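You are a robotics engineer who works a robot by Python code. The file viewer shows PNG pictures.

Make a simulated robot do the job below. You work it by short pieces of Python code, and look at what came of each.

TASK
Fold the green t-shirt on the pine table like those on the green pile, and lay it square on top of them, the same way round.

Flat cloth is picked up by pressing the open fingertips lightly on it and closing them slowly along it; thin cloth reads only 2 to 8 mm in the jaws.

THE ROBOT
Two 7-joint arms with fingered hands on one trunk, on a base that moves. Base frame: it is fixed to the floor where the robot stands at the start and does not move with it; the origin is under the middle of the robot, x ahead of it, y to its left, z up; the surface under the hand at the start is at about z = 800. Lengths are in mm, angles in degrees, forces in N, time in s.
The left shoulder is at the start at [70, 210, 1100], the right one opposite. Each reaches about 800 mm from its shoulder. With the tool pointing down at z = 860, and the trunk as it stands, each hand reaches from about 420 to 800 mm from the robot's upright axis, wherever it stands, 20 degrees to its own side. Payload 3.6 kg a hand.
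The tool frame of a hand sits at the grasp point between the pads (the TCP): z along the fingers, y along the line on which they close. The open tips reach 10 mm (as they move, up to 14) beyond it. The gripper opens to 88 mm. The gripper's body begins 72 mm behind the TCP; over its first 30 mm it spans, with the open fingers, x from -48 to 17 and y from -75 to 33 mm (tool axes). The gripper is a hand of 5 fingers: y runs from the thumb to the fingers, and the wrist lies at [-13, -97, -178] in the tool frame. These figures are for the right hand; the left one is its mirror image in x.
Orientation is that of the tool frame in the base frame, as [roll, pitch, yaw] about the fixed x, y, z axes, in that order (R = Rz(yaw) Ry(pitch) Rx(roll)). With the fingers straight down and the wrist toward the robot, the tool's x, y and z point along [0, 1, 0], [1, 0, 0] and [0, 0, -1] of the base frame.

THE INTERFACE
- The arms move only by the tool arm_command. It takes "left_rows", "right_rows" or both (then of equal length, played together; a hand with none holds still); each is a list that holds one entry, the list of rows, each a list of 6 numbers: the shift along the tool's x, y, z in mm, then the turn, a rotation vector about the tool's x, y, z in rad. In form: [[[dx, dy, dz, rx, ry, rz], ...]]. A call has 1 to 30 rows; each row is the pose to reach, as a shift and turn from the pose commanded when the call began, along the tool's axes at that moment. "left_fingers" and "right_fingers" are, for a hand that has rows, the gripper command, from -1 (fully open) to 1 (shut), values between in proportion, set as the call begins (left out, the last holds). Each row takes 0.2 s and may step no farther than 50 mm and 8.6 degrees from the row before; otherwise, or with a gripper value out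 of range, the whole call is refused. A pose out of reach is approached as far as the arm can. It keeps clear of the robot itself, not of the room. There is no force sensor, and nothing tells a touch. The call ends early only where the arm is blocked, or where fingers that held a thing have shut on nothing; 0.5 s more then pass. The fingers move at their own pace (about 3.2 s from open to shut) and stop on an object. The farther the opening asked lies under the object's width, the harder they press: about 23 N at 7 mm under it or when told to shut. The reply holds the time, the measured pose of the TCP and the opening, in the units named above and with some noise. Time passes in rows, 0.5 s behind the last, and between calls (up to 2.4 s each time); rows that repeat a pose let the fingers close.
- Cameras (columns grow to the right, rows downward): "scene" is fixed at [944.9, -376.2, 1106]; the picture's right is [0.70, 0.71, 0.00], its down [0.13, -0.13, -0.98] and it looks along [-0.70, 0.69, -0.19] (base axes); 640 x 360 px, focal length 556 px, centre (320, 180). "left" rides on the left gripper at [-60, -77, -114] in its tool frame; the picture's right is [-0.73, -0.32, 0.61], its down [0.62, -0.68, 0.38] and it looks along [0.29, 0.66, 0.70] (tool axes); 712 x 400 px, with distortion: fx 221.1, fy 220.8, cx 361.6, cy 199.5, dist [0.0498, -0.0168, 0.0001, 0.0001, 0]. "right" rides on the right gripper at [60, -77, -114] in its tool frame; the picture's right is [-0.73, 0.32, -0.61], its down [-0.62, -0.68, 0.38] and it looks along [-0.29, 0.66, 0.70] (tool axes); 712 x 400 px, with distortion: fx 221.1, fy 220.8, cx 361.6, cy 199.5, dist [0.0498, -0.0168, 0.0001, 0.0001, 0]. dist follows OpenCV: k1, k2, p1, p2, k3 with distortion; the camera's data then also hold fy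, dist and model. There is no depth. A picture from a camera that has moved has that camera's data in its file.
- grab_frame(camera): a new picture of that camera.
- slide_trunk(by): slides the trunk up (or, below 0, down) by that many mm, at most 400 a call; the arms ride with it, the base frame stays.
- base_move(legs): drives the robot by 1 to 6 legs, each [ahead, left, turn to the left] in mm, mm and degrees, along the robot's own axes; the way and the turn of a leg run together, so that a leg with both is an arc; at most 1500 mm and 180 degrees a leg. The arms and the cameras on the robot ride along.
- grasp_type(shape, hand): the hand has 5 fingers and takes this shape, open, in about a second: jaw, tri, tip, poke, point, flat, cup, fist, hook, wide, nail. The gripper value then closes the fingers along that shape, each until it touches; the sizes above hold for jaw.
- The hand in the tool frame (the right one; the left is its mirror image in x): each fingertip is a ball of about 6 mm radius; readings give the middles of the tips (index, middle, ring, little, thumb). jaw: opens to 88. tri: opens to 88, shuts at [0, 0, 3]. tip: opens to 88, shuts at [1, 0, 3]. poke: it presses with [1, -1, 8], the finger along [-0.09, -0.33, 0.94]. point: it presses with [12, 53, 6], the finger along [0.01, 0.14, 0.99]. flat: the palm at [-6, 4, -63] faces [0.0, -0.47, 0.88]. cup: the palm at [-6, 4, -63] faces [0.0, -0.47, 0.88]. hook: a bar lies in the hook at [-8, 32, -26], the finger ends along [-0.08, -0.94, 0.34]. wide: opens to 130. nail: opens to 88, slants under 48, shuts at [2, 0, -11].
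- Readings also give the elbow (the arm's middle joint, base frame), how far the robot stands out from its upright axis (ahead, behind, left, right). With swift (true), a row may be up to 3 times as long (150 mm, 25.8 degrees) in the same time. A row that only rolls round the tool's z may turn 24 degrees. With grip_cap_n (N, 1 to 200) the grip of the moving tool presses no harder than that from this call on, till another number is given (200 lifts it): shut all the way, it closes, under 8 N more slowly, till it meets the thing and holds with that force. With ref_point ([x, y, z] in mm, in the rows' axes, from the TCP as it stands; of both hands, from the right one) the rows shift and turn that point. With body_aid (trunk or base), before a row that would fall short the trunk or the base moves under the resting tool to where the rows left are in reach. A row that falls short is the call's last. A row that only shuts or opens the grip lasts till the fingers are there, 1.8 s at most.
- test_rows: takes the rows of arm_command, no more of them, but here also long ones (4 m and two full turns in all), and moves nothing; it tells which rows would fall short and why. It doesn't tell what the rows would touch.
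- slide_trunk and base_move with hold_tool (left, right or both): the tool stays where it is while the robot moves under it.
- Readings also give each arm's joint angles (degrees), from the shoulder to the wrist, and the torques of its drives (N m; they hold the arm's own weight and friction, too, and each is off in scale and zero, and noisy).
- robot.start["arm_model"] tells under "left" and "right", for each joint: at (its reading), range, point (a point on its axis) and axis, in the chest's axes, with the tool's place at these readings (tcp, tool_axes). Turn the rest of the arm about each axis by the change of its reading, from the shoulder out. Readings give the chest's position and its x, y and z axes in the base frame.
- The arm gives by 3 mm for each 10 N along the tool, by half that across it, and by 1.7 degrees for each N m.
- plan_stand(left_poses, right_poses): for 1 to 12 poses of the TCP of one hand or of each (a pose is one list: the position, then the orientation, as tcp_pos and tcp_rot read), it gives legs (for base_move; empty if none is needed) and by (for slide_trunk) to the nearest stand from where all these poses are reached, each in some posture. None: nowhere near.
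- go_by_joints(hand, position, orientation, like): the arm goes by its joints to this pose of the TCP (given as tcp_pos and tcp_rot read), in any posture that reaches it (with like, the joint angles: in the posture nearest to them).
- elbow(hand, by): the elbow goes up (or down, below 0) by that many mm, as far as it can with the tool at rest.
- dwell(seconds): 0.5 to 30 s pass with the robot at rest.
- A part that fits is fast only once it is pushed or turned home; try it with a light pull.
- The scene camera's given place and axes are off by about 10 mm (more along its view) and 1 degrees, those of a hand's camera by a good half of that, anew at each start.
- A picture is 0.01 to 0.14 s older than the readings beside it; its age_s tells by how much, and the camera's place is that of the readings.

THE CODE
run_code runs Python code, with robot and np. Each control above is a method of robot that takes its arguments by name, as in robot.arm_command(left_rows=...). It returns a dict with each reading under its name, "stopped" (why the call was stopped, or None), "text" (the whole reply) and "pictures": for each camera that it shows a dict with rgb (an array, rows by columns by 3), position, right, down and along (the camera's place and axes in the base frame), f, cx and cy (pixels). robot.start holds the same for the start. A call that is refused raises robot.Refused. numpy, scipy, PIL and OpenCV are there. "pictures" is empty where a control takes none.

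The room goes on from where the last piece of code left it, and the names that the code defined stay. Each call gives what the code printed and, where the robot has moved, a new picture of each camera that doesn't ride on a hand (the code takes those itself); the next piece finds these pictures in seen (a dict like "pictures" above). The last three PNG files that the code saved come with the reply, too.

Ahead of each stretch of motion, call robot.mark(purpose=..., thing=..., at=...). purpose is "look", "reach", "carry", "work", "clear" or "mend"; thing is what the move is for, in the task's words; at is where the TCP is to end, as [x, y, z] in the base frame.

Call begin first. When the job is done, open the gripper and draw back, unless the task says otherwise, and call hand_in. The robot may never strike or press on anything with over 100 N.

Request:
begin()

```text
The code runs in /workdir/runs/start0.
time: 0.0
left_tcp_pos: [465.3, 291.3, 1075.6]
left_tcp_rot: [180.0, 0.1, 90.0]
left_gripper_width: 87.7
left_shape: jaw
left_fingertips: [[-5.4, 50.0, 2.1], [8.4, 49.9, 3.0], [22.8, 50.2, 0.1], [36.2, 48.1, -16.1], [-0.3, -49.2, 0.4]]
left_joint angles: [-10.7, 119.5, 27.1, 120.8, 95.5, -59.5, 47.8]
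left_joint torques: [7.14, 7.29, 5.34, -3.24, -0.2, 0.39, 0.0]
left_elbow: [126.0, 471.0, 1255.0]
right_tcp_pos: [527.0, -127.3, 1057.2]
right_tcp_rot: [180.0, 0.0, 90.0]
right_gripper_width: 87.7
right_shape: jaw
right_fingertips: [[5.0, 48.9, 2.1], [-9.4, 50.3, 2.2], [-22.8, 50.0, -0.6], [-35.8, 48.3, -14.8], [-0.1, -50.1, 0.8]]
right_joint angles: [131.4, 39.5, -115.5, 110.6, 84.9, -67.6, 71.3]
right_joint torques: [10.74, -2.28, 4.77, -2.74, -0.51, 0.08, -0.03]
right_elbow: [268.0, -385.0, 1258.0]
trunk travel left (down, up): [-636.0, 304.0]
robot x, y, heading: [4.2, 0.2, 0.2]
stands out: [590.0, 270.0, 550.0, 460.0]
chest position: [2.6, 0.6, 1100.2]
chest axes: [[1.0, 0.0, -0.0023], [0.0, 1.0, -0.0006], [0.0023, 0.0006, 1.0]]
at 0 s; pictures: scene
```

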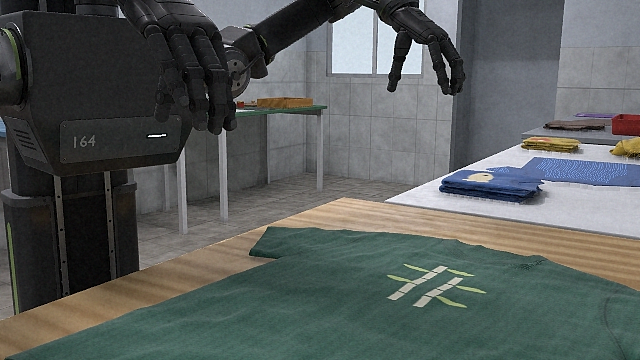

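```python
from PIL import Image
import json
print(robot.start.keys())
def save(p,name,scale=1):
    im=Image.fromarray(p['rgb'])
    if scale!=1: im=im.resize((int(im.width*scale),int(im.height*scale)),Image.LANCZOS)
    im.save(name)
P={}
for c in ['scene','left','right']:
    r=robot.grab_frame(camera=c)
    p=r['pictures'][c]; P[c]=p
    print(c,{k:v for k,v in p.items() if k!='rgb'})
    save(p,c+'0.png',2)
print(r['text'])
print(robot.start['arm_model'])
```

```text
dict_keys(['stopped', 'text', 'time', 'left_tcp_pos', 'left_tcp_rot', 'left_gripper_width', 'left_shape', 'left_fingertips', 'left_joint angles', 'left_joint torques', 'left_elbow', 'right_tcp_pos', 'right_tcp_rot', 'right_gripper_width', 'right_shape', 'right_fingertips', 'right_joint angles', 'right_joint torques', 'right_elbow', 'trunk travel left (down, up)', 'robot x, y, heading', 'stands out', 'chest position', 'chest axes', 'pictures', 'arm_model'])
scene {'position': array([ 944.9, -376.2, 1106. ]), 'right': array([0.704 , 0.7102, 0.    ]), 'down': array([ 0.132 , -0.1308, -0.9826]), 'along': array([-0.6978,  0.6918, -0.1858]), 'f': 556.1, 'cx': 320.0, 'cy': 180.0, 'age_s': 0.028}
left {'position': array([ 388.7,  230.6, 1189. ]), 'right': array([-0.3234, -0.7256, -0.6075]), 'down': array([-0.6809,  0.6243, -0.383 ]), 'along': array([ 0.6571,  0.2897, -0.696 ]), 'f': 221.1, 'cx': 361.6, 'cy': 199.5, 'fy': 220.8, 'dist': array([ 0.0498, -0.0168,  0.0001,  0.0001,  0.    ]), 'model': 'radial', 'age_s': 0.044}
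right {'position': array([ 450.3,  -68.7, 1172.1]), 'right': array([ 0.3225, -0.7266,  0.6066]), 'down': array([-0.6818, -0.6229, -0.3837]), 'along': array([ 0.6567, -0.2898, -0.6963]), 'f': 221.1, 'cx': 361.6, 'cy': 199.5, 'fy': 220.8, 'dist': array([ 0.0498, -0.0168,  0.0001,  0.0001,  0.    ]), 'model': 'radial', 'age_s': 0.039}
taken
{'left': {'at': [-10.67, 119.49, 27.07, 120.81, 95.54, -59.53, 47.76], 'range': [[-66.0, 170.0], [-23.0, 147.0], [-147.0, 147.0], [2.0, 144.0], [-164.0, 164.0], [-81.0, 81.0], [-172.0, 172.0]], 'point': [[67.5, 141.7, 0.4], [67.5, 209.7, 0.4], [75.7, 289.8, 45.0], [122.7, 470.1, 155.6], [210.6, 429.0, 166.1], [362.7, 302.7, 155.5], [396.0, 302.7, 111.7]], 'axis': [[0.0, -1.0, -0.0006], [0.9831, 0.0001, -0.1829], [-0.09, -0.8702, -0.4844], [0.3056, 0.4388, -0.845], [-0.768, 0.6382, 0.0536], [-0.5897, -0.6721, -0.4479], [-0.6048, -0.0001, 0.7964]], 'slides': [False, False, False, False, False, False, False], 'tcp': [460.3, 290.1, -22.0], 'tool_axes': [[0.0001, 1.0, 0.0002], [1.0, -0.0001, 0.0038], [0.0038, 0.0002, -1.0]]}, 'right': {'at': [131.37, 39.51, -115.49, 110.56, 84.92, -67.56, 71.32], 'range': [[-66.0, 170.0], [-23.0, 147.0], [-147.0, 147.0], [2.0, 144.0], [-164.0, 164.0], [-81.0, 81.0], [-172.0, 172.0]], 'point': [[67.5, -143.0, 0.2], [67.5, -210.9, 0.2], [120.6, -269.5, 47.2], [265.5, -385.9, 158.6], [332.1, -314.5, 161.5], [424.5, -141.2, 136.9], [457.8, -141.1, 93.1]], 'axis': [[0.0, -1.0, -0.0006], [0.6627, 0.0004, -0.7489], [0.5778, -0.6365, 0.5109], [-0.3931, 0.3315, 0.8576], [0.4668, 0.8756, -0.1245], [0.7543, -0.3207, 0.5729], [0.6049, 0.0003, -0.7963]], 'slides': [False, False, False, False, False, False, False], 'tcp': [522.1, -128.5, -40.5], 'tool_axes': [[0.0002, 1.0, 0.0004], [1.0, -0.0002, 0.0039], [0.0039, 0.0004,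 -1.0]]}}
at 0 s; pictures: scene0.png, left0.png, right0.png
```

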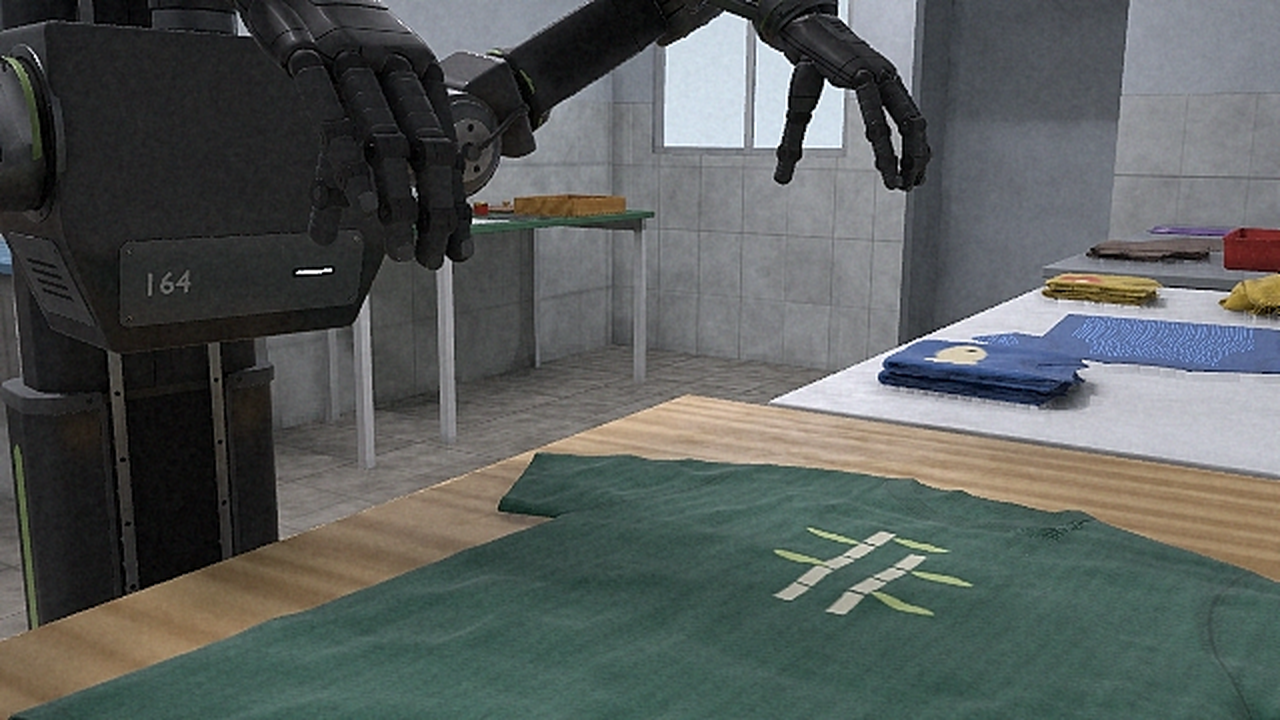

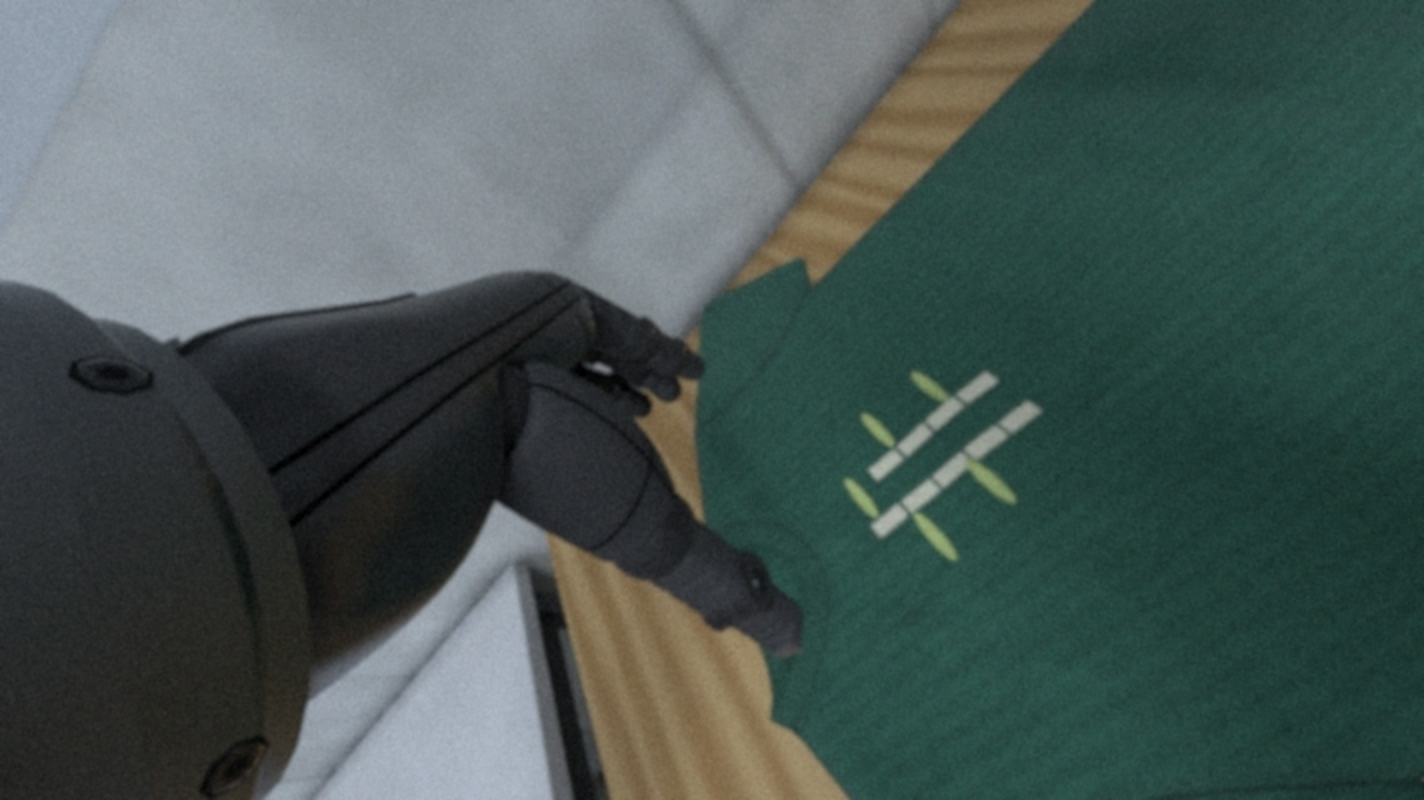

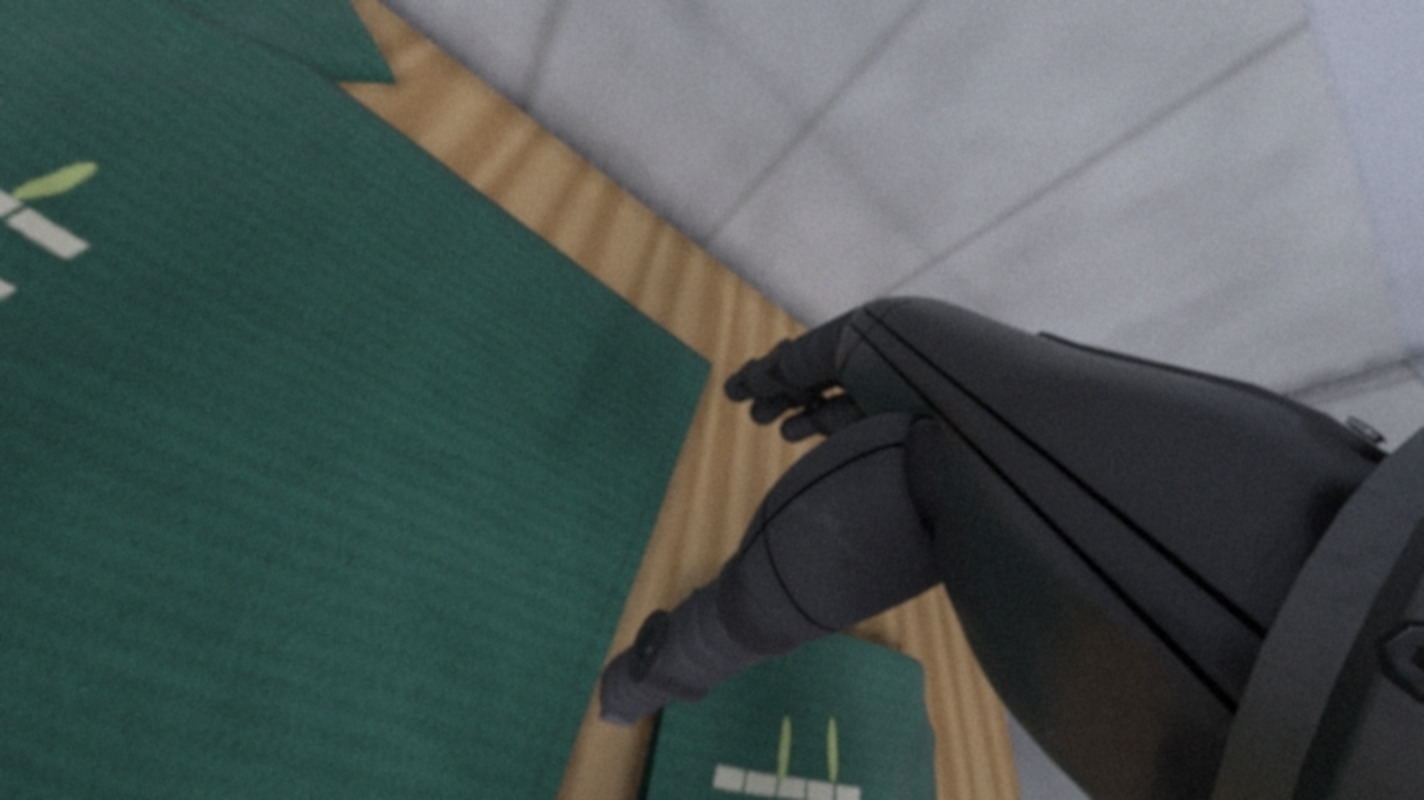

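```python
import cv2
def proj(p,X):
    X=np.asarray(X,float)
    d=X-p['position']
    x=d@p['right']; y=d@p['down']; z=d@p['along']
    zz=np.where(z>1,z,np.nan)
    a=x/zz; b=y/zz
    if 'dist' in p:
        k1,k2,p1,p2,k3=p['dist']; r2=a*a+b*b
        bad=r2>3.6
        f=1+k1*r2+k2*r2*r2+k3*r2**3
        a2=a*f+2*p1*a*b+p2*(r2+2*a*a); b2=b*f+p1*(r2+2*b*b)+2*p2*a*b
        a=np.where(bad,np.nan,a2); b=np.where(bad,np.nan,b2)
    return np.stack([p['cx']+p['f']*a,p['cy']+p.get('fy',p['f'])*b],-1)
def ray(p,u,v):
    a=(u-p['cx'])/p['f']; b=(v-p['cy'])/p.get('fy',p['f'])
    if 'dist' in p:
        k1,k2,p1,p2,k3=p['dist']; a0,b0=a,b
        for i in range(30):
            r2=a*a+b*b; f=1+k1*r2+k2*r2*r2
            a=(a0-2*p1*a*b-p2*(r2+2*a*a))/f; b=(b0-p1*(r2+2*b*b)-2*p2*a*b)/f
    d=a*p['right']+b*p['down']+p['along']
    return d/np.linalg.norm(d)
def hit(p,u,v,z=800):
    d=ray(p,u,v); t=(z-p['position'][2])/d[2]
    return p['position']+t*d
def ortho(p,z=800,xr=(150,1150),yr=(-800,800),s=1.0,grid=True,gain=1.0):
    # image: up=+x, left=+y
    xs=np.arange(xr[1],xr[0],-1/s); ys=np.arange(yr[1],yr[0],-1/s)
    X,Y=np.meshgrid(xs,ys,indexing='ij')
    uv=proj(p,np.stack([X,Y,np.full_like(X,z)],-1))
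    uv=np.nan_to_num(uv,nan=-100).astype(np.float32)
    im=cv2.remap(p['rgb'],uv[...,0]-0.0,uv[...,1]-0.0,cv2.INTER_CUBIC)
    im=np.clip(im.astype(float)*gain,0,255).astype(np.uint8)
    if grid: im=drawgrid(im,xr,yr,s)
    return im
def drawgrid(im,xr,yr,s,step=100):
    im=im.copy(); ov=im.copy()
    for x in range(int(np.ceil(xr[0]/step))*step,int(xr[1])+1,step):
        r=int((xr[1]-x)*s); cv2.line(ov,(0,r),(im.shape[1],r),(255,255,0),1)
    for y in range(int(np.ceil(yr[0]/step))*step,int(yr[1])+1,step):
        c=int((yr[1]-y)*s); cv2.line(ov,(c,0),(c,im.shape[0]),(255,255,0),1)
    im=cv2.addWeighted(im,0.7,ov,0.3,0)
    for x in range(int(np.ceil(xr[0]/step))*step,int(xr[1])+1,step):
        r=int((xr[1]-x)*s); cv2.putText(im,str(x),(2,r-2),0,0.45,(255,255,0),1)
    for y in range(int(np.ceil(yr[0]/step))*step,int(yr[1])+1,step):
        c=int((yr[1]-y)*s); cv2.putText(im,str(y),(c+2,14),0,0.45,(255,255,0),1)
    return im
for c in P:
    Image.fromarray(ortho(P[c],s=0.9,gain=1.4)).save('o_'+c+'.png')
```

```text
at 0 s; pictures: o_scene.png, o_left.png, o_right.png
```

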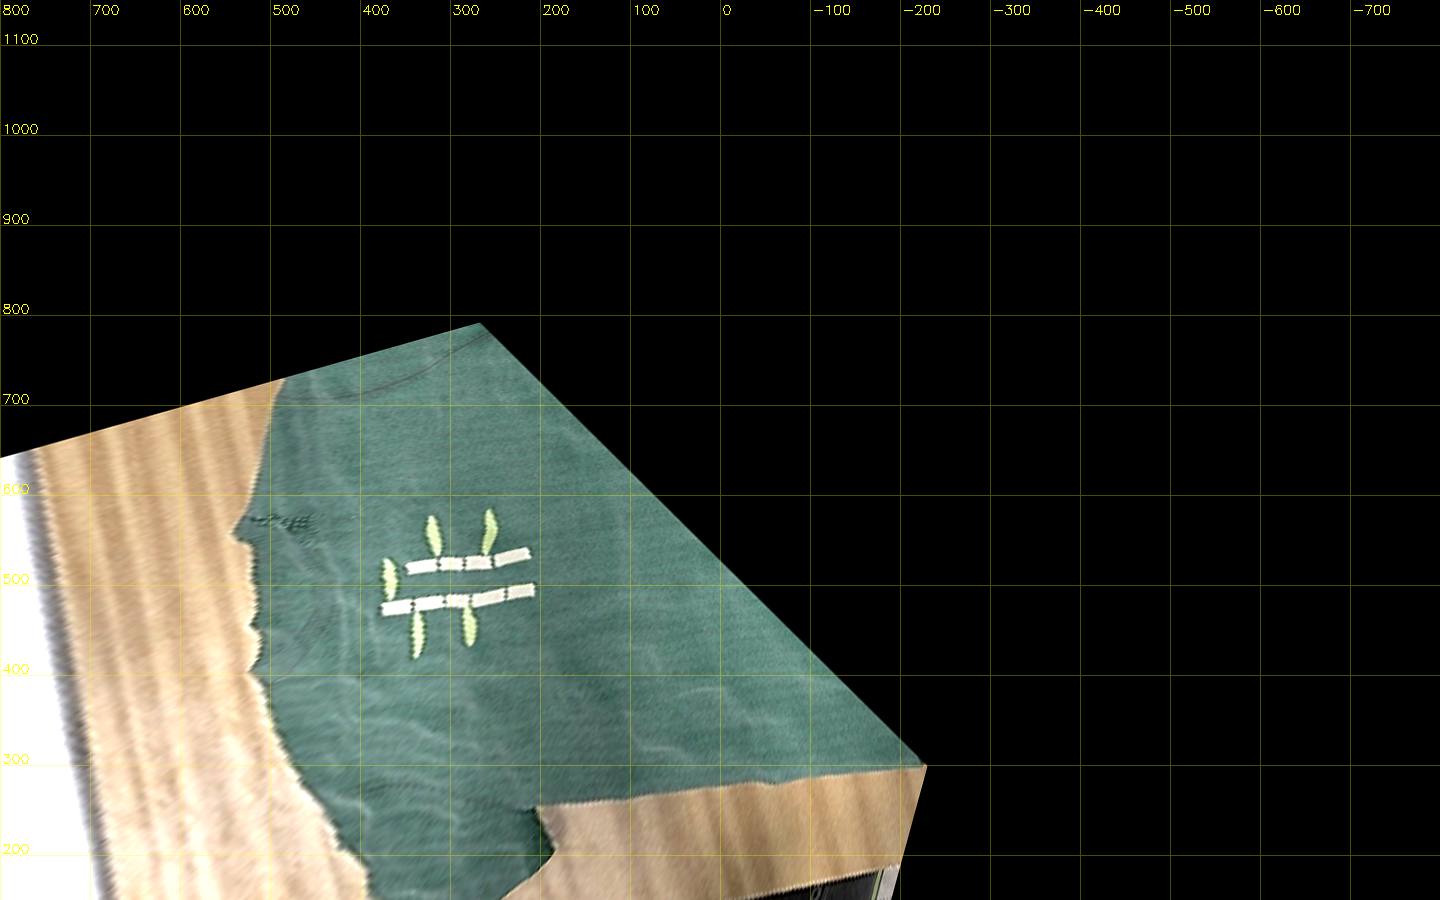

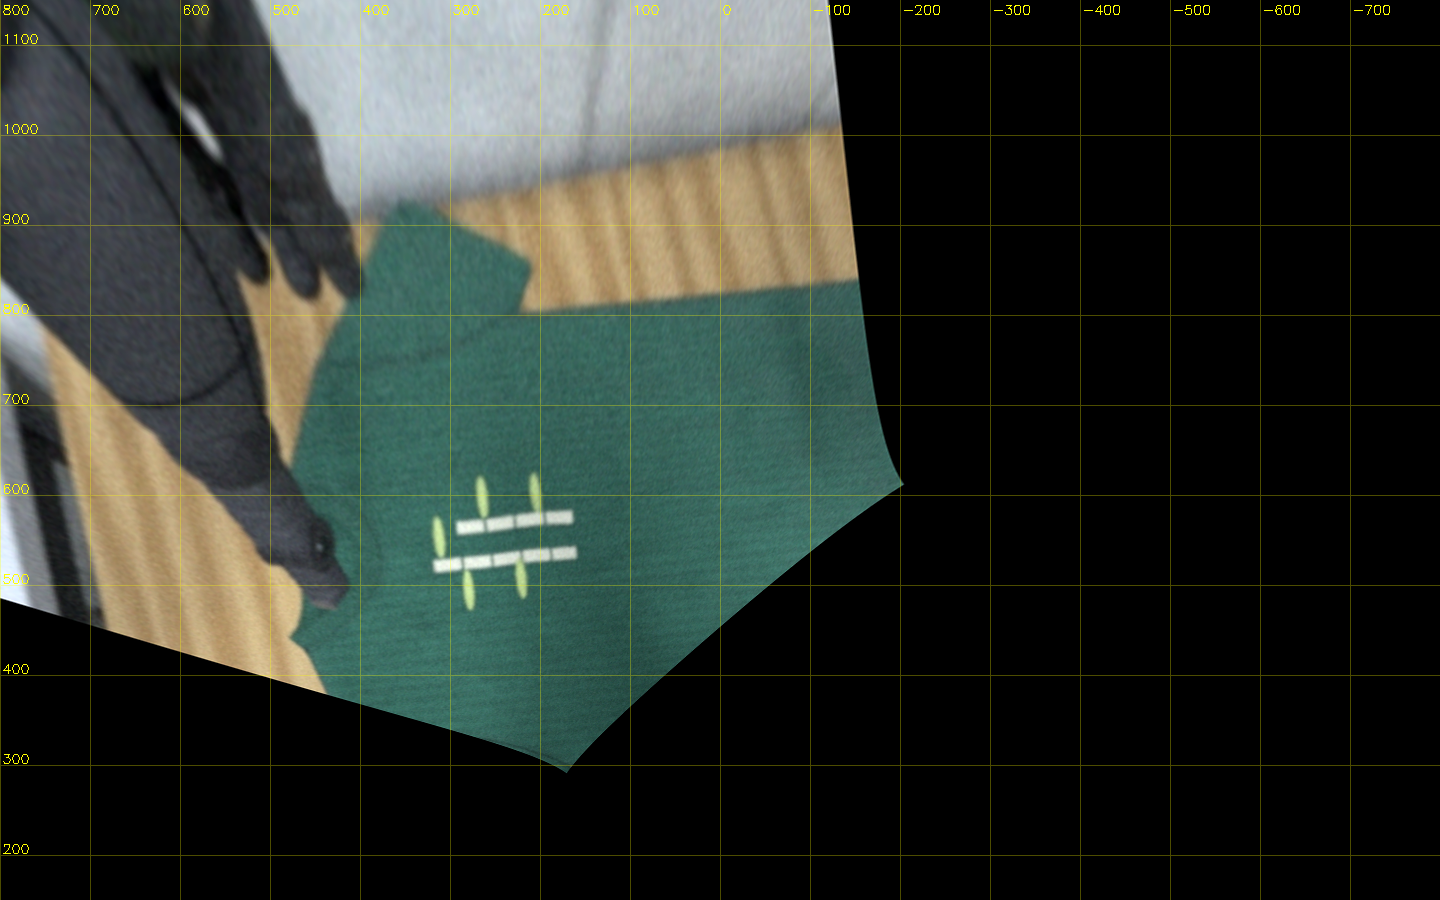

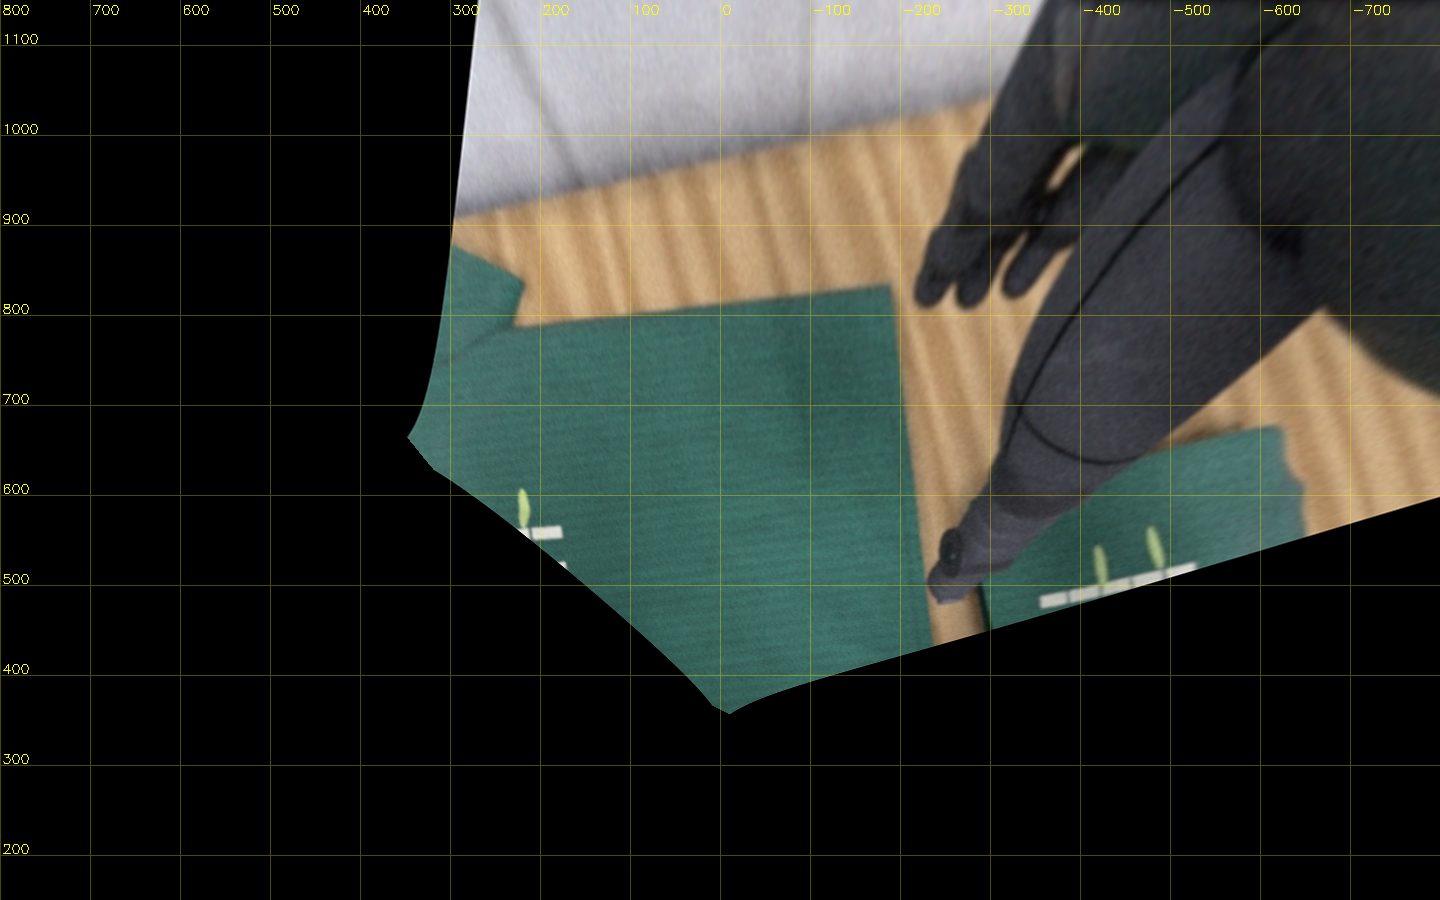

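```python
def grab(c,n=6):
    ims=[];ps=[]
    for i in range(n):
        r=robot.grab_frame(camera=c); p=r['pictures'][c]; ims.append(p['rgb'].astype(float)); ps.append(p)
    q=dict(p); q['rgb']=np.clip(np.mean(ims,0)+0.5,0,255).astype(np.uint8)
    for k in ['position','right','down','along']:
        q[k]=np.mean([pp[k] for pp in ps],0)
    return q
def crop(p,box,name,s=4,gain=1.0,gamma=1.0):
    im=Image.fromarray(np.clip(255*(p['rgb']/255.*gain)**gamma,0,255).astype(np.uint8)).crop(box)
    im=im.resize((int(im.width*s),int(im.height*s)),Image.BICUBIC); im.save(name)
S0=grab('scene',10); L0=grab('left',10); R0=grab('right',10)
crop(S0,(230,190,640,360),'a.png',3.6,1.5)
crop(S0,(420,100,640,220),'b.png',6,1.2)
crop(R0,(260,280,540,400),'c.png',5,1.7)
print(robot.grab_frame(camera='scene').keys())
```

```text
dict_keys(['stopped', 'text', 'taken', 'pictures'])
at 0 s; pictures: a.png, b.png, c.png
```

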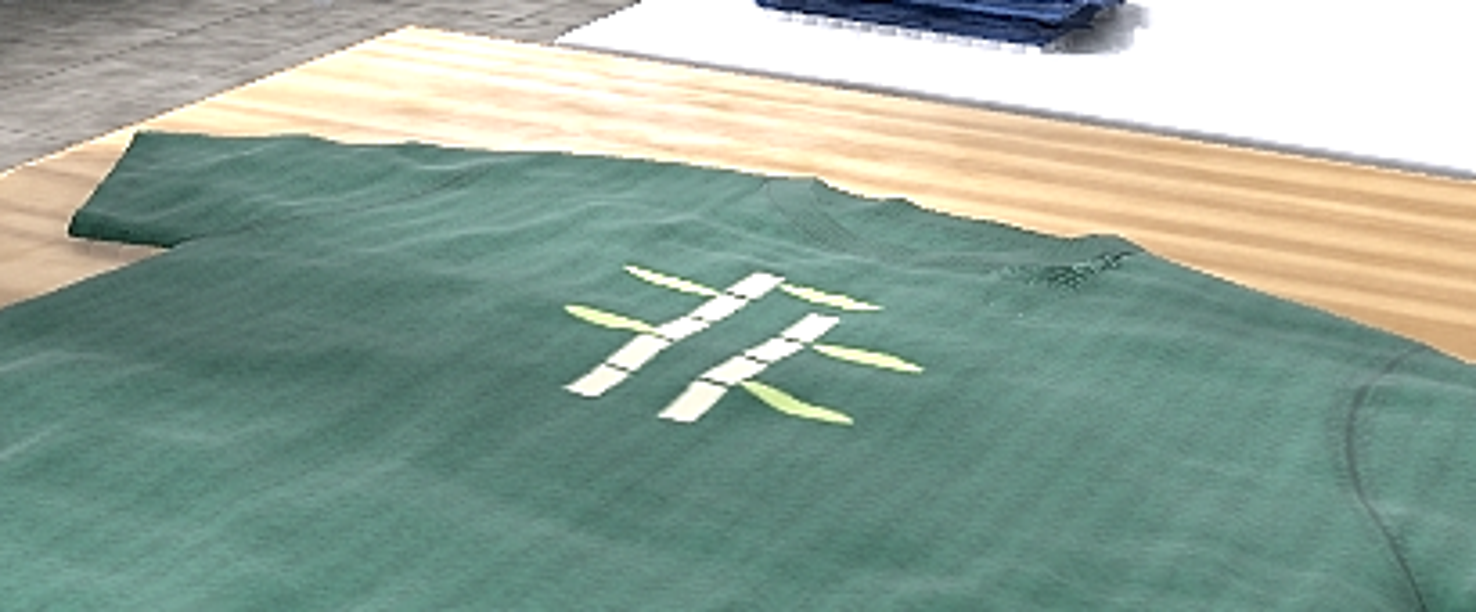

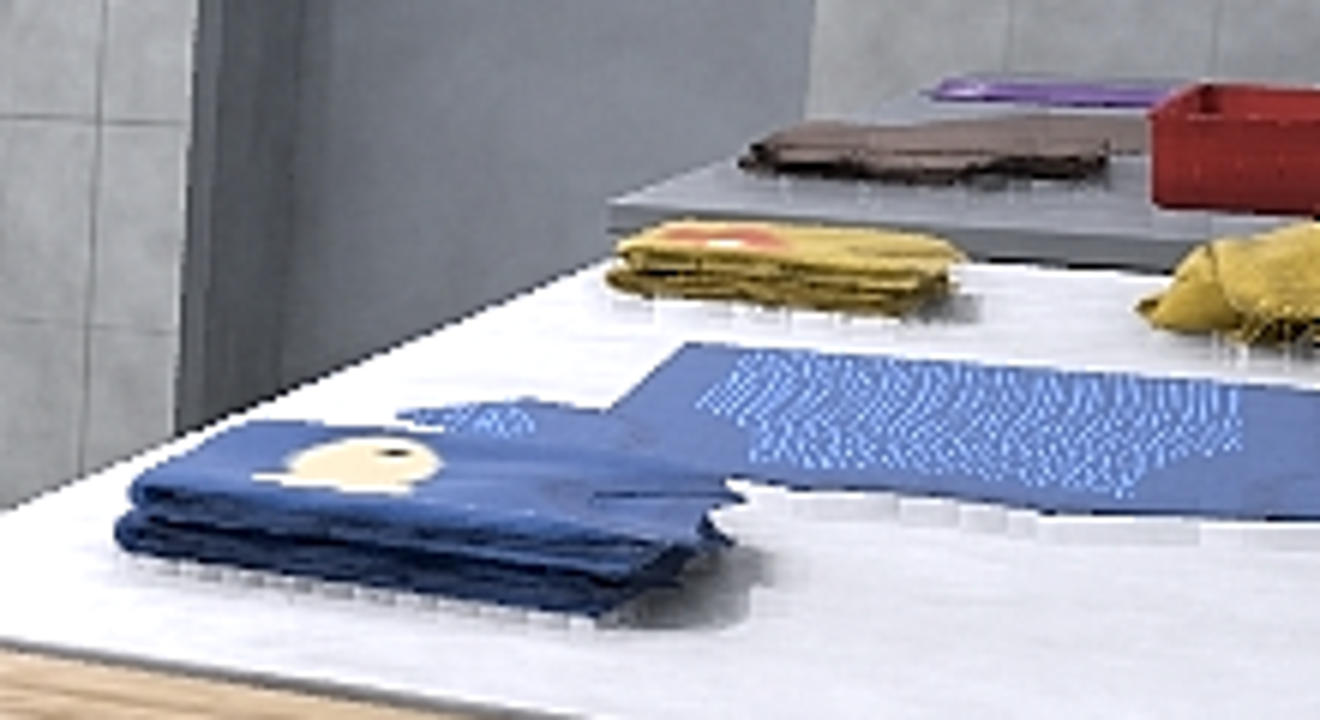

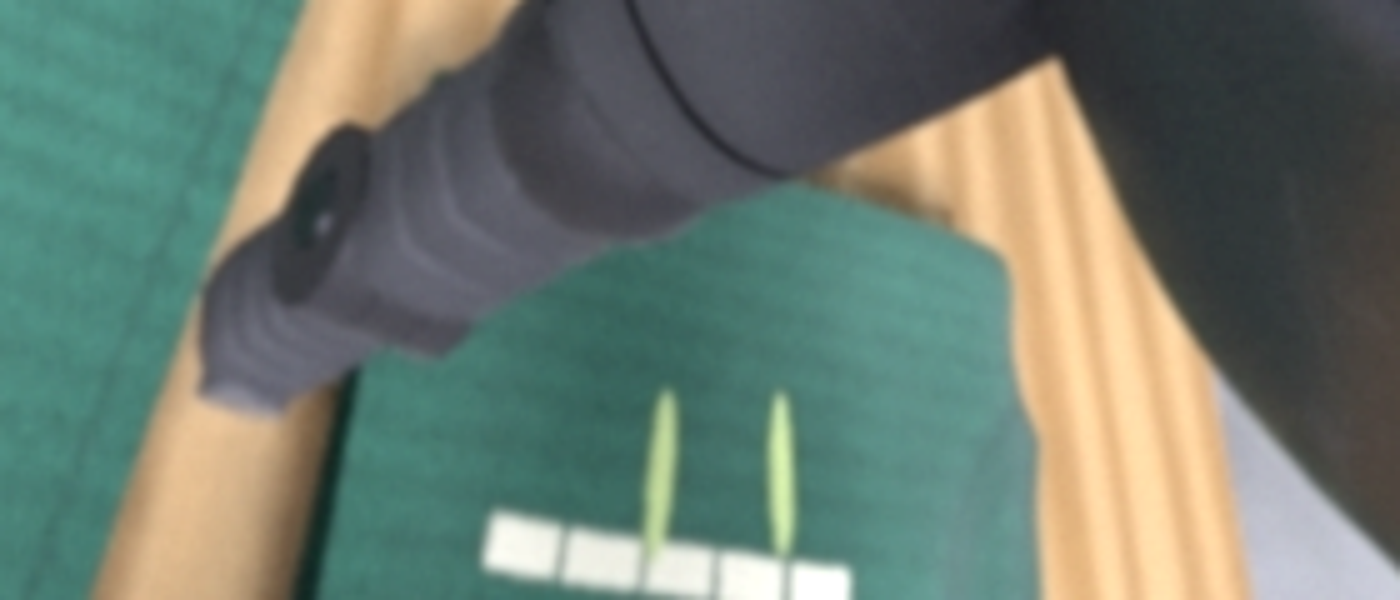

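```python
from scipy.spatial.transform import Rotation as Rot, Slerp
def R_of(rpy): return Rot.from_euler('xyz',rpy,degrees=True)
def rpy_of(R): return R.as_euler('xyz',degrees=True)
RD=R_of([180,0,90])
def ori(yaw=0,fwd=0,side=0):
    # yaw: turn of the hand about z; fwd: fingers tilt toward tool +y ; side: tilt about tool y
    return Rot.from_euler('z',yaw,degrees=True)*Rot.from_euler('y',-fwd,degrees=True)*Rot.from_euler('x',side,degrees=True)*RD
last=dict(robot.start)
cmd={h:(np.array(last[h+'_tcp_pos'],float),R_of(last[h+'_tcp_rot'])) for h in ['left','right']}
# camera in tool frame from the readings
camT={}
for h,p in (('left',L0),('right',R0)):
    t,R=cmd[h]
    camT[h]={k:R.inv().apply(p[k]-(t if k=='position' else 0)) for k in ['position','right','down','along']}
print(camT)
def vcam(h,pos,R):
    q=dict(L0 if h=='left' else R0)
    for k in ['position','right','down','along']:
        q[k]=R.apply(camT[h][k])+(np.array(pos,float) if k=='position' else 0)
    return q
for z in (800,840):
    print(z,[hit(R0,u,v,z).round() for u,v in [(460,332),(418,316),(331,355),(323,399),(468,399),(357,388),(430,399)]])
pile=np.array([[640,-270,840],[660,-580,840],[370,-610,840],[340,-290,840],[370,-610,800],[340,-290,800]])
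ims=[]
for pos,R in [((430,-600,1060),ori(0)),((420,-620,1060),ori(-15,-15)),((400,-620,1060),ori(0,-20)),((450,-620,1050),ori(20,-20,0))]:
    q=vcam('right',pos,R); uv=proj(q,pile)
    im=R0['rgb'].copy()
    cv2.polylines(im,[np.nan_to_num(uv[:4]).astype(np.int32)],True,(255,0,0),2)
    ims.append(im); print(q['position'].round())
Image.fromarray(np.vstack([np.hstack(ims[:2]),np.hstack(ims[2:])])).save('a.png')
```

```text
{'left': {'position': array([ -60.89782779,  -76.6       , -113.29388585]), 'right': array([-0.72453861, -0.3234    ,  0.60876548]), 'down': array([ 0.62496751, -0.6809    ,  0.38190981]), 'along': array([0.29091431, 0.6571    , 0.69549332])}, 'right': {'position': array([  58.6,  -76.7, -114.9]), 'right': array([-0.7266,  0.3225, -0.6066]), 'down': array([-0.6229, -0.6818,  0.3837]), 'along': array([-0.2898,  0.6567,  0.6963])}}
800 [array([ 675., -619.,  800.]), array([ 642., -467.,  800.]), array([ 501., -290.,  800.]), array([ 451., -302.,  800.]), array([ 555., -651.,  800.]), array([ 480., -356.,  800.]), array([ 518., -530.,  800.])]
840 [array([ 651., -560.,  840.]), array([ 622., -424.,  840.]), array([ 496., -266.,  840.]), array([ 451., -277.,  840.]), array([ 544., -589.,  840.]), array([ 477., -325.,  840.]), array([ 511., -480.,  840.])]
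[ 353. -541. 1175.]
[ 392. -552. 1191.]
[ 367. -561. 1194.]
[ 399. -576. 1184.]
at 0 s; pictures: a.png
```

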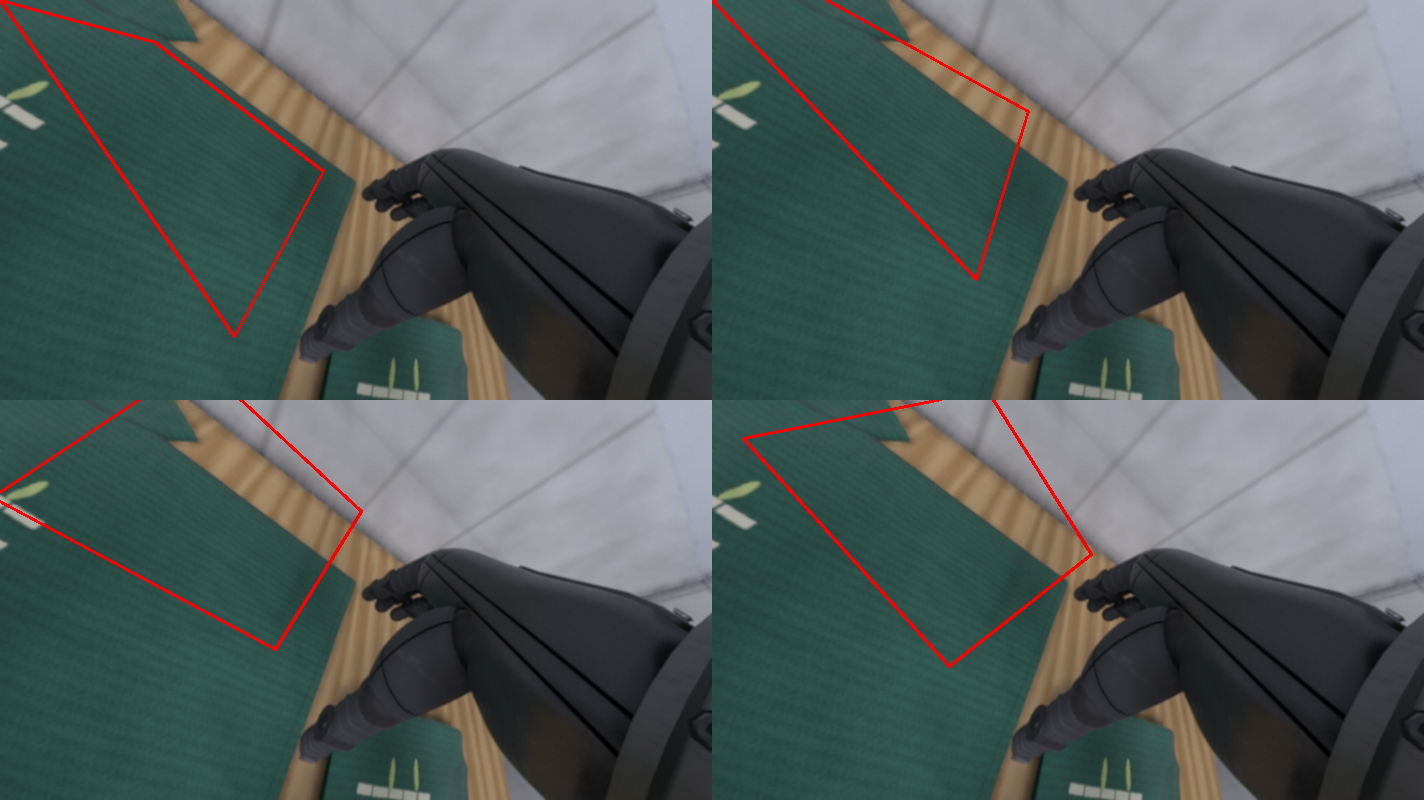

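```python
pile=np.array([[590,-250,840],[651,-560,840],[380,-610,840],[320,-300,840],[380,-610,800],[320,-300,800]])
ims=[]
for pos,R in [((400,-540,1100),ori(0,-10)),((420,-520,1110),ori(0,-10)),((400,-520,1100),ori(0,-15)),((420,-540,1100),ori(10,-10,0))]:
    q=vcam('right',pos,R); uv=proj(q,pile)
    im=R0['rgb'].copy()
    cv2.polylines(im,[np.nan_to_num(uv[:4]).astype(np.int32)],True,(255,0,0),2)
    ims.append(im); print(q['position'].round())
Image.fromarray(np.vstack([np.hstack(ims[:2]),np.hstack(ims[2:])])).save('a.png')

def rows_for(h,poses):
    t0,R0_=cmd[h]
    return [list(map(float,np.r_[R0_.inv().apply(np.array(p,float)-t0),(R0_.inv()*R).as_rotvec()])) for p,R in poses]
def lerp(a,b,s):
    return (np.array(a[0],float)*(1-s)+np.array(b[0],float)*s, a[1]*Rot.from_rotvec((a[1].inv()*b[1]).as_rotvec()*s))
def nsteps(a,b,v=45,w=8):
    return max(1,int(np.ceil(max(np.linalg.norm(np.array(a[0],float)-np.array(b[0],float))/v,np.degrees((a[1].inv()*b[1]).magnitude())/w))))
def seg(a,b,n): return [lerp(a,b,(i+1)/n) for i in range(n)]
def brief(r):
    print('t',r.get('time'),'stopped',r.get('stopped'))
    for h in ['left','right']:
        print(' ',h,r[h+'_tcp_pos'],r[h+'_tcp_rot'],'w',r[h+'_gripper_width'],'q',r[h+'_joint angles'],'elbow',r[h+'_elbow'])
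    print('  base',r['robot x, y, heading'],'chest',r['chest position'])
def sync(r,hs=('left','right')):
    for h in hs: cmd[h]=(np.array(r[h+'_tcp_pos'],float),R_of(r[h+'_tcp_rot']))
def play(L=None,R=None,lf=None,rf=None,test=False,show=True,**kw):
    global last
    a={}
    if L is not None: a['left_rows']=[rows_for('left',L)]
    if R is not None: a['right_rows']=[rows_for('right',R)]
    if test:
        r=robot.test_rows(**a); print(r['text']); return r
    if lf is not None: a['left_fingers']=lf
    if rf is not None: a['right_fingers']=rf
    r=robot.arm_command(**a,**kw); last=r
    if r['stopped']:
        print('STOPPED',r['stopped']); print(r['text']); sync(r)
    else:
        if L is not None: cmd['left']=(np.array(L[-1][0],float),L[-1][1])
        if R is not None: cmd['right']=(np.array(R[-1][0],float),R[-1][1])
    if show: brief(r)
    return r
tg=((410,-530,1100),ori(0,-12))
play(R=seg(cmd['right'],tg,nsteps(cmd['right'],tg)),test=True)
```

```text
[ 344. -481. 1226.]
[ 364. -461. 1236.]
[ 356. -461. 1231.]
[ 355. -492. 1226.]
right hand would fall short: row 8, 9, 10 (row 8: joint 1, 3, 6 at its end (1 is at the shoulder); short by 41.0 mm and 1.0 degrees; another posture of the arm reaches the last pose; with body_aid the robot looks for a place from which the rows are in reach)
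right fingertips at the last pose, as now bent (base frame): [[456.0, -526.0, 1089.0], [457.0, -540.0, 1087.0], [458.0, -554.0, 1090.0], [459.0, -567.0, 1106.0], [360.0, -531.0, 1110.0]]
at 0 s; pictures: scene, a.png
```

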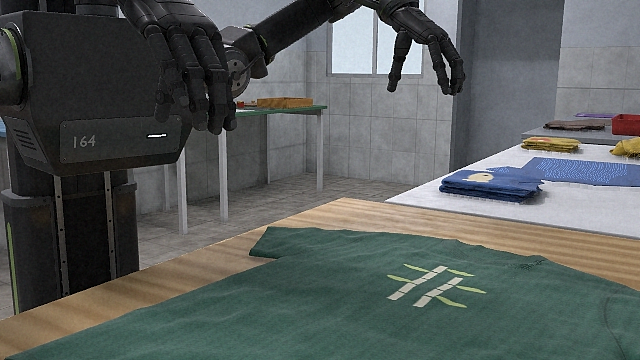

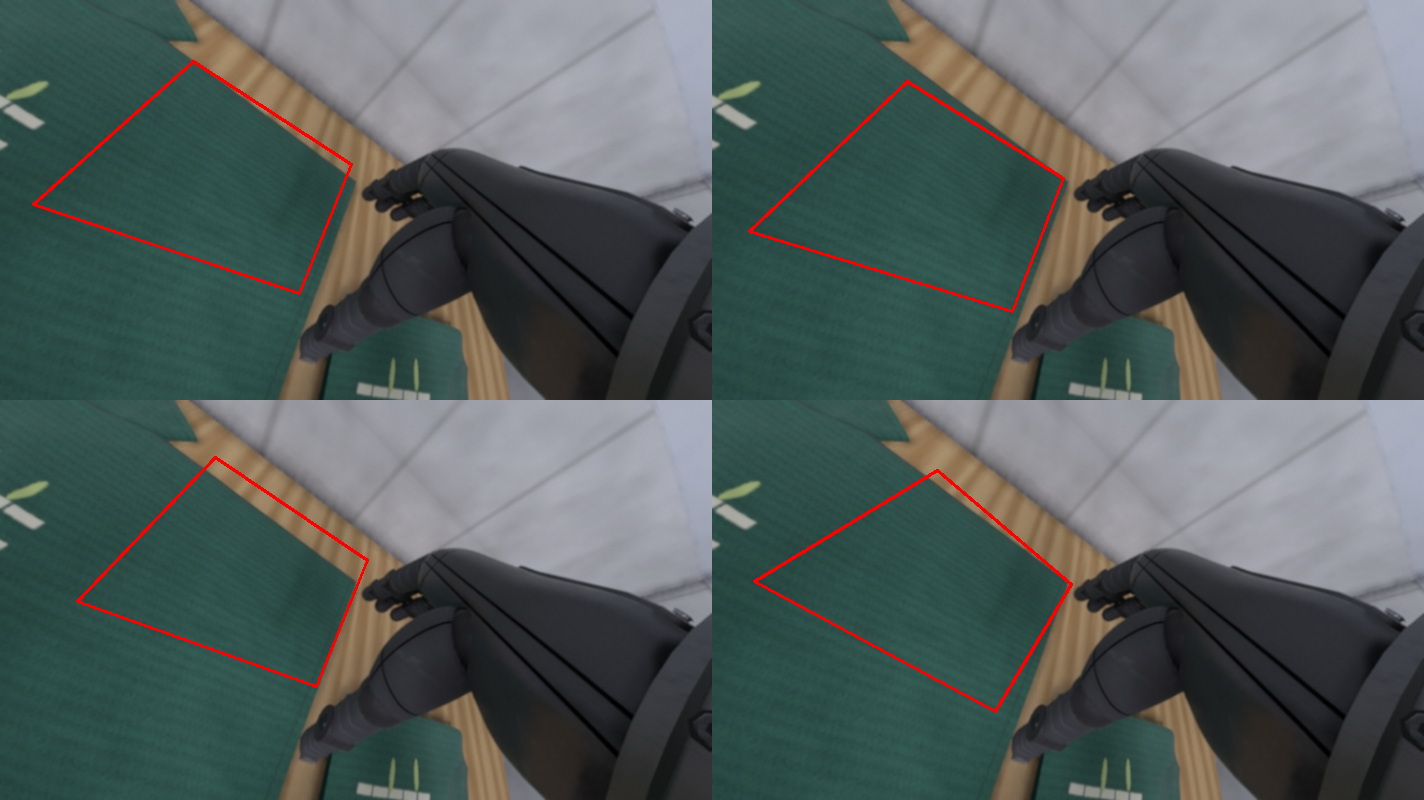

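```python
from scipy.optimize import least_squares
AM=robot.start['arm_model']
def rodr(a,t):
    K=np.array([[0,-a[2],a[1]],[a[2],0,-a[0]],[-a[1],a[0],0]])
    return np.eye(3)+np.sin(t)*K+(1-np.cos(t))*K@K
MD={}
for h in AM:
    m=AM[h]; ax=np.array(m['axis']); ax/=np.linalg.norm(ax,axis=1)[:,None]
    MD[h]=dict(at=np.array(m['at']),rng=np.array(m['range']),pt=np.array(m['point']),ax=ax,tcp=np.array(m['tcp']),T=Rot.from_matrix(np.array(m['tool_axes']).T).as_matrix())
def fk(h,q,full=False):
    m=MD[h]; R=np.eye(3); t=np.zeros(3); pts=[];axs=[]
    for i in range(7):
        pts.append(R@m['pt'][i]+t); axs.append(R@m['ax'][i])
        Ri=rodr(m['ax'][i],np.radians(q[i]-m['at'][i])); ti=m['pt'][i]-Ri@m['pt'][i]
        t=R@ti+t; R=R@Ri
    p=R@m['tcp']+t; T=R@m['T']
    return (p,T,np.array(pts),np.array(axs)) if full else (p,T)
def ik(h,p,T,q0,it=60,mar=3,cent=0.03):
    m=MD[h]; q=np.array(q0,float); lo=m['rng'][:,0]+mar; hi=m['rng'][:,1]-mar; q=np.clip(q,lo,hi)
    mid=(lo+hi)/2; half=(hi-lo)/2
    for k in range(it):
        pp,TT,pts,axs=fk(h,q,True)
        e=np.r_[(p-pp)/300,Rot.from_matrix(T@TT.T).as_rotvec()]
        J=np.vstack([np.cross(axs,pp-pts).T/300,axs.T])
        g=-((q-mid)/half)**5*cent*(k<it-10)
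        act=np.ones(7,bool)
        for _ in range(3):
            Ja=J*act
            Ji=Ja.T@np.linalg.inv(Ja@Ja.T+1e-3*np.eye(6))
            dq=Ji@e+(np.eye(7)-Ji@Ja)@(g*act)
            bad=((q<=lo+1e-6)&(dq<0))|((q>=hi-1e-6)&(dq>0))
            if not bad.any(): break
            act&=~bad
        n=np.abs(dq).max()
        if n>0.2: dq*=0.2/n
        q=np.clip(q+np.degrees(dq),lo,hi)
    pp,TT=fk(h,q)
    return q,np.linalg.norm(p-pp),np.degrees(Rot.from_matrix(T@TT.T).magnitude())
def tochest(pose,base=(0,0,0),cz=1100):
    Rb=Rot.from_euler('z',base[2],degrees=True)
    return Rb.inv().apply(np.array(pose[0],float)-[base[0],base[1],cz]),(Rb.inv()*pose[1]).as_matrix()
for h in ['left','right']:
    p,T,pts,axs=fk(h,MD[h]['at'],True); print(h,p,pts.round())
    print(fk(h,[0,0,0,0,0,0,0],True))
rng=np.random.default_rng(0)
def ik_all(h,pose,base=(0,0,0),cz=1100,n=12):
    p,T=tochest(pose,base,cz); out=[]
    for i in range(n):
        q0=rng.uniform(MD[h]['rng'][:,0],MD[h]['rng'][:,1])
        q,e,a=ik(h,p,T,q0,it=100)
        if e<2 and a<1: out.append(q)
    return out
for q in ik_all('right',tg): print(q.round(), fk('right',q,True)[2][3].round())
print()
for q in ik_all('right',((650,-200,810),ori(0))): print(q.round(), fk('right',q,True)[2][3].round())
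```

```text
left [460.3 290.1 -22. ] [[ 68. 142.   0.]
 [ 68. 210.   0.]
 [ 76. 290.  45.]
 [123. 470. 156.]
 [211. 429. 166.]
 [363. 303. 156.]
 [396. 303. 112.]]
(array([  39.72369164,  197.63170594, -797.96684829]), array([[-9.43740068e-05,  8.00053902e-01, -5.99928117e-01],
       [ 9.99999795e-01,  4.55554572e-04,  4.50210980e-04],
       [ 6.33493047e-04, -5.99927951e-01, -8.00053781e-01]]), array([[ 6.75000000e+01,  1.41700000e+02,  4.00000000e-01],
       [ 6.75075542e+01,  2.09700000e+02,  4.00705437e-01],
       [ 6.76300057e+01,  2.09742273e+02, -9.16448986e+01],
       [ 9.73070547e+01,  2.09831517e+02, -3.06281137e+02],
       [ 6.84610122e+01,  2.09926356e+02, -3.99521508e+02],
       [ 6.88896094e+01,  2.10109358e+02, -5.97506969e+02],
       [ 6.90397498e+01,  2.10162700e+02, -6.52527916e+02]]), array([[ 0.00000000e+00, -9.99999820e-01, -5.99999892e-04],
       [ 9.99997388e-01, -1.11115575e-05,  2.28542620e-03],
       [-2.25469040e-03, -4.93137438e-04,  9.99997337e-01],
       [-3.93379227e-05, -9.99999862e-01, -5.22988155e-04],
       [-2.27318439e-03, -5.72258411e-04,  9.99997253e-01],
       [ 7.31007993e-05, -9.99999803e-01, -6.24151886e-04],
       [-2.28978172e-03, -6.34527048e-04,  9.99997177e-01]]))
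right [ 522.1 -128.5  -40.5] [[  68. -143.    0.]
 [  68. -211.    0.]
 [ 121. -270.   47.]
 [ 266. -386.  159.]
 [ 332. -314.  162.]
 [ 424. -141.  137.]
 [ 458. -141.   93.]]
(array([  39.93136204, -197.89416964, -798.12202223]), array([[-1.57580331e-05,  8.00081033e-01, -5.99891940e-01],
       [ 9.99999851e-01,  3.39960637e-04,  4.27140307e-04],
       [ 5.45686504e-04, -5.99891844e-01, -8.00080919e-01]]), array([[ 6.75000000e+01, -1.43000000e+02,  2.00000000e-01],
       [ 6.75305736e+01, -2.10899959e+02,  1.32334184e-01],
       [ 6.77805681e+01, -2.10903305e+02, -9.18595540e+01],
       [ 9.73971227e+01, -2.10754411e+02, -3.06516880e+02],
       [ 6.84968173e+01, -2.10671166e+02, -3.99826555e+02],
       [ 6.89871642e+01, -2.10573737e+02, -5.97754724e+02],
       [ 6.92040356e+01, -2.10532341e+02, -6.52775549e+02]]), array([[ 0.00000000e+00, -9.99999820e-01, -5.99999892e-04],
       [-9.99997201e-01, -4.79200292e-05, -2.36568625e-03],
       [ 2.32520640e-03,  6.26930395e-04, -9.99997100e-01],
       [ 3.32076193e-05, -9.99999794e-01, -6.41765646e-04],
       [ 2.33266597e-03,  6.50721470e-04, -9.99997068e-01],
       [-1.88374496e-05, -9.99999803e-01, -6.27038418e-04],
       [ 2.37504912e-03,  6.47401608e-04, -9.99996970e-01]]))
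[ 141.    5.  108.   86. -118.  -74.  -82.] [ 266. -265.  230.]
[ 140.    5.  108.   86. -118.  -74.  -83.] [ 267. -265.  228.]
[  3. 137. -22.  86. -31.  58. 157.] [  84. -428.  218.]
[  9. 124. -12.  86. 128. -67. -11.] [  70. -468.  170.]
[ 10. 120.  -8.  86. 123. -70.  -8.] [  70. -478.  154.]
[150.   9. 118.  86.  48.  65. 104.] [ 229. -284.  252.]

[ 48.  26. -38.  79.  29. -73.  29.] [ 292. -331. -173.]
[  89.   37. -110.   79.   60.  -46.   61.] [ 329. -373.  -12.]
[ 42. -16.  22.  79. -17. -78. -18.] [ 286. -136. -204.]
[ 56.  33. -56.  79.  38. -67.  38.] [ 301. -360. -135.]
at 0 s; pictures: none, as the robot has not moved
```

```python
g=R0['rgb'].astype(int)
mask=np.zeros((400,712),np.uint8)
cv2.fillPoly(mask,[np.array([(355,190),(400,160),(440,143),(712,190),(712,400),(540,400),(470,305),(410,322),(350,355),(305,370),(293,345),(360,270),(395,225),(370,215)])],1)
mask[:3]=1;mask[-3:]=1;mask[:,:3]=1;mask[:,-3:]=1
DT=cv2.distanceTransform(1-mask,cv2.DIST_L2,5)
def vis(h,pose,pts):
    uv=proj(vcam(h,*pose),pts)
    if np.isnan(uv).any(): return -1
    if h=='left': uv[:,0]=723-uv[:,0]
    if (uv<0).any() or (uv[:,0]>711).any() or (uv[:,1]>399).any(): return -1
    return DT[uv[:,1].astype(int),uv[:,0].astype(int)].min()
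pp=np.vstack([np.linspace(pile[i],pile[(i+1)%4],6) for i in range(4)]+[pile[4:]])
res=[]
for i in range(30000):
    pos=np.array([rng.uniform(380,620),rng.uniform(-650,-250),rng.uniform(980,1100)]); a=(rng.uniform(-70,30),rng.uniform(-25,15),rng.uniform(-30,30))
    R=ori(*a); v=vis('right',(pos,R),pp)
    if v>22: res.append((nsteps(cmd['right'],(pos,R))+np.abs(a).sum()/100,v,pos,a))
res.sort(key=lambda x:x[0]); print(len(res))
n=0
for c,v,pos,a in res[:200]:
    q,e,an=ik('right',*tochest((pos,ori(*a))),last['right_joint angles'])
    if e<1 and an<.5 and abs(q[5])<76:
        print(round(c,1),round(v),pos.round(),np.round(a),q.round(),vcam('right',pos,ori(*a))['position'].round()); n+=1
        if n>12:break
```

```text
27
at 0 s; pictures: none, as the robot has not moved
```

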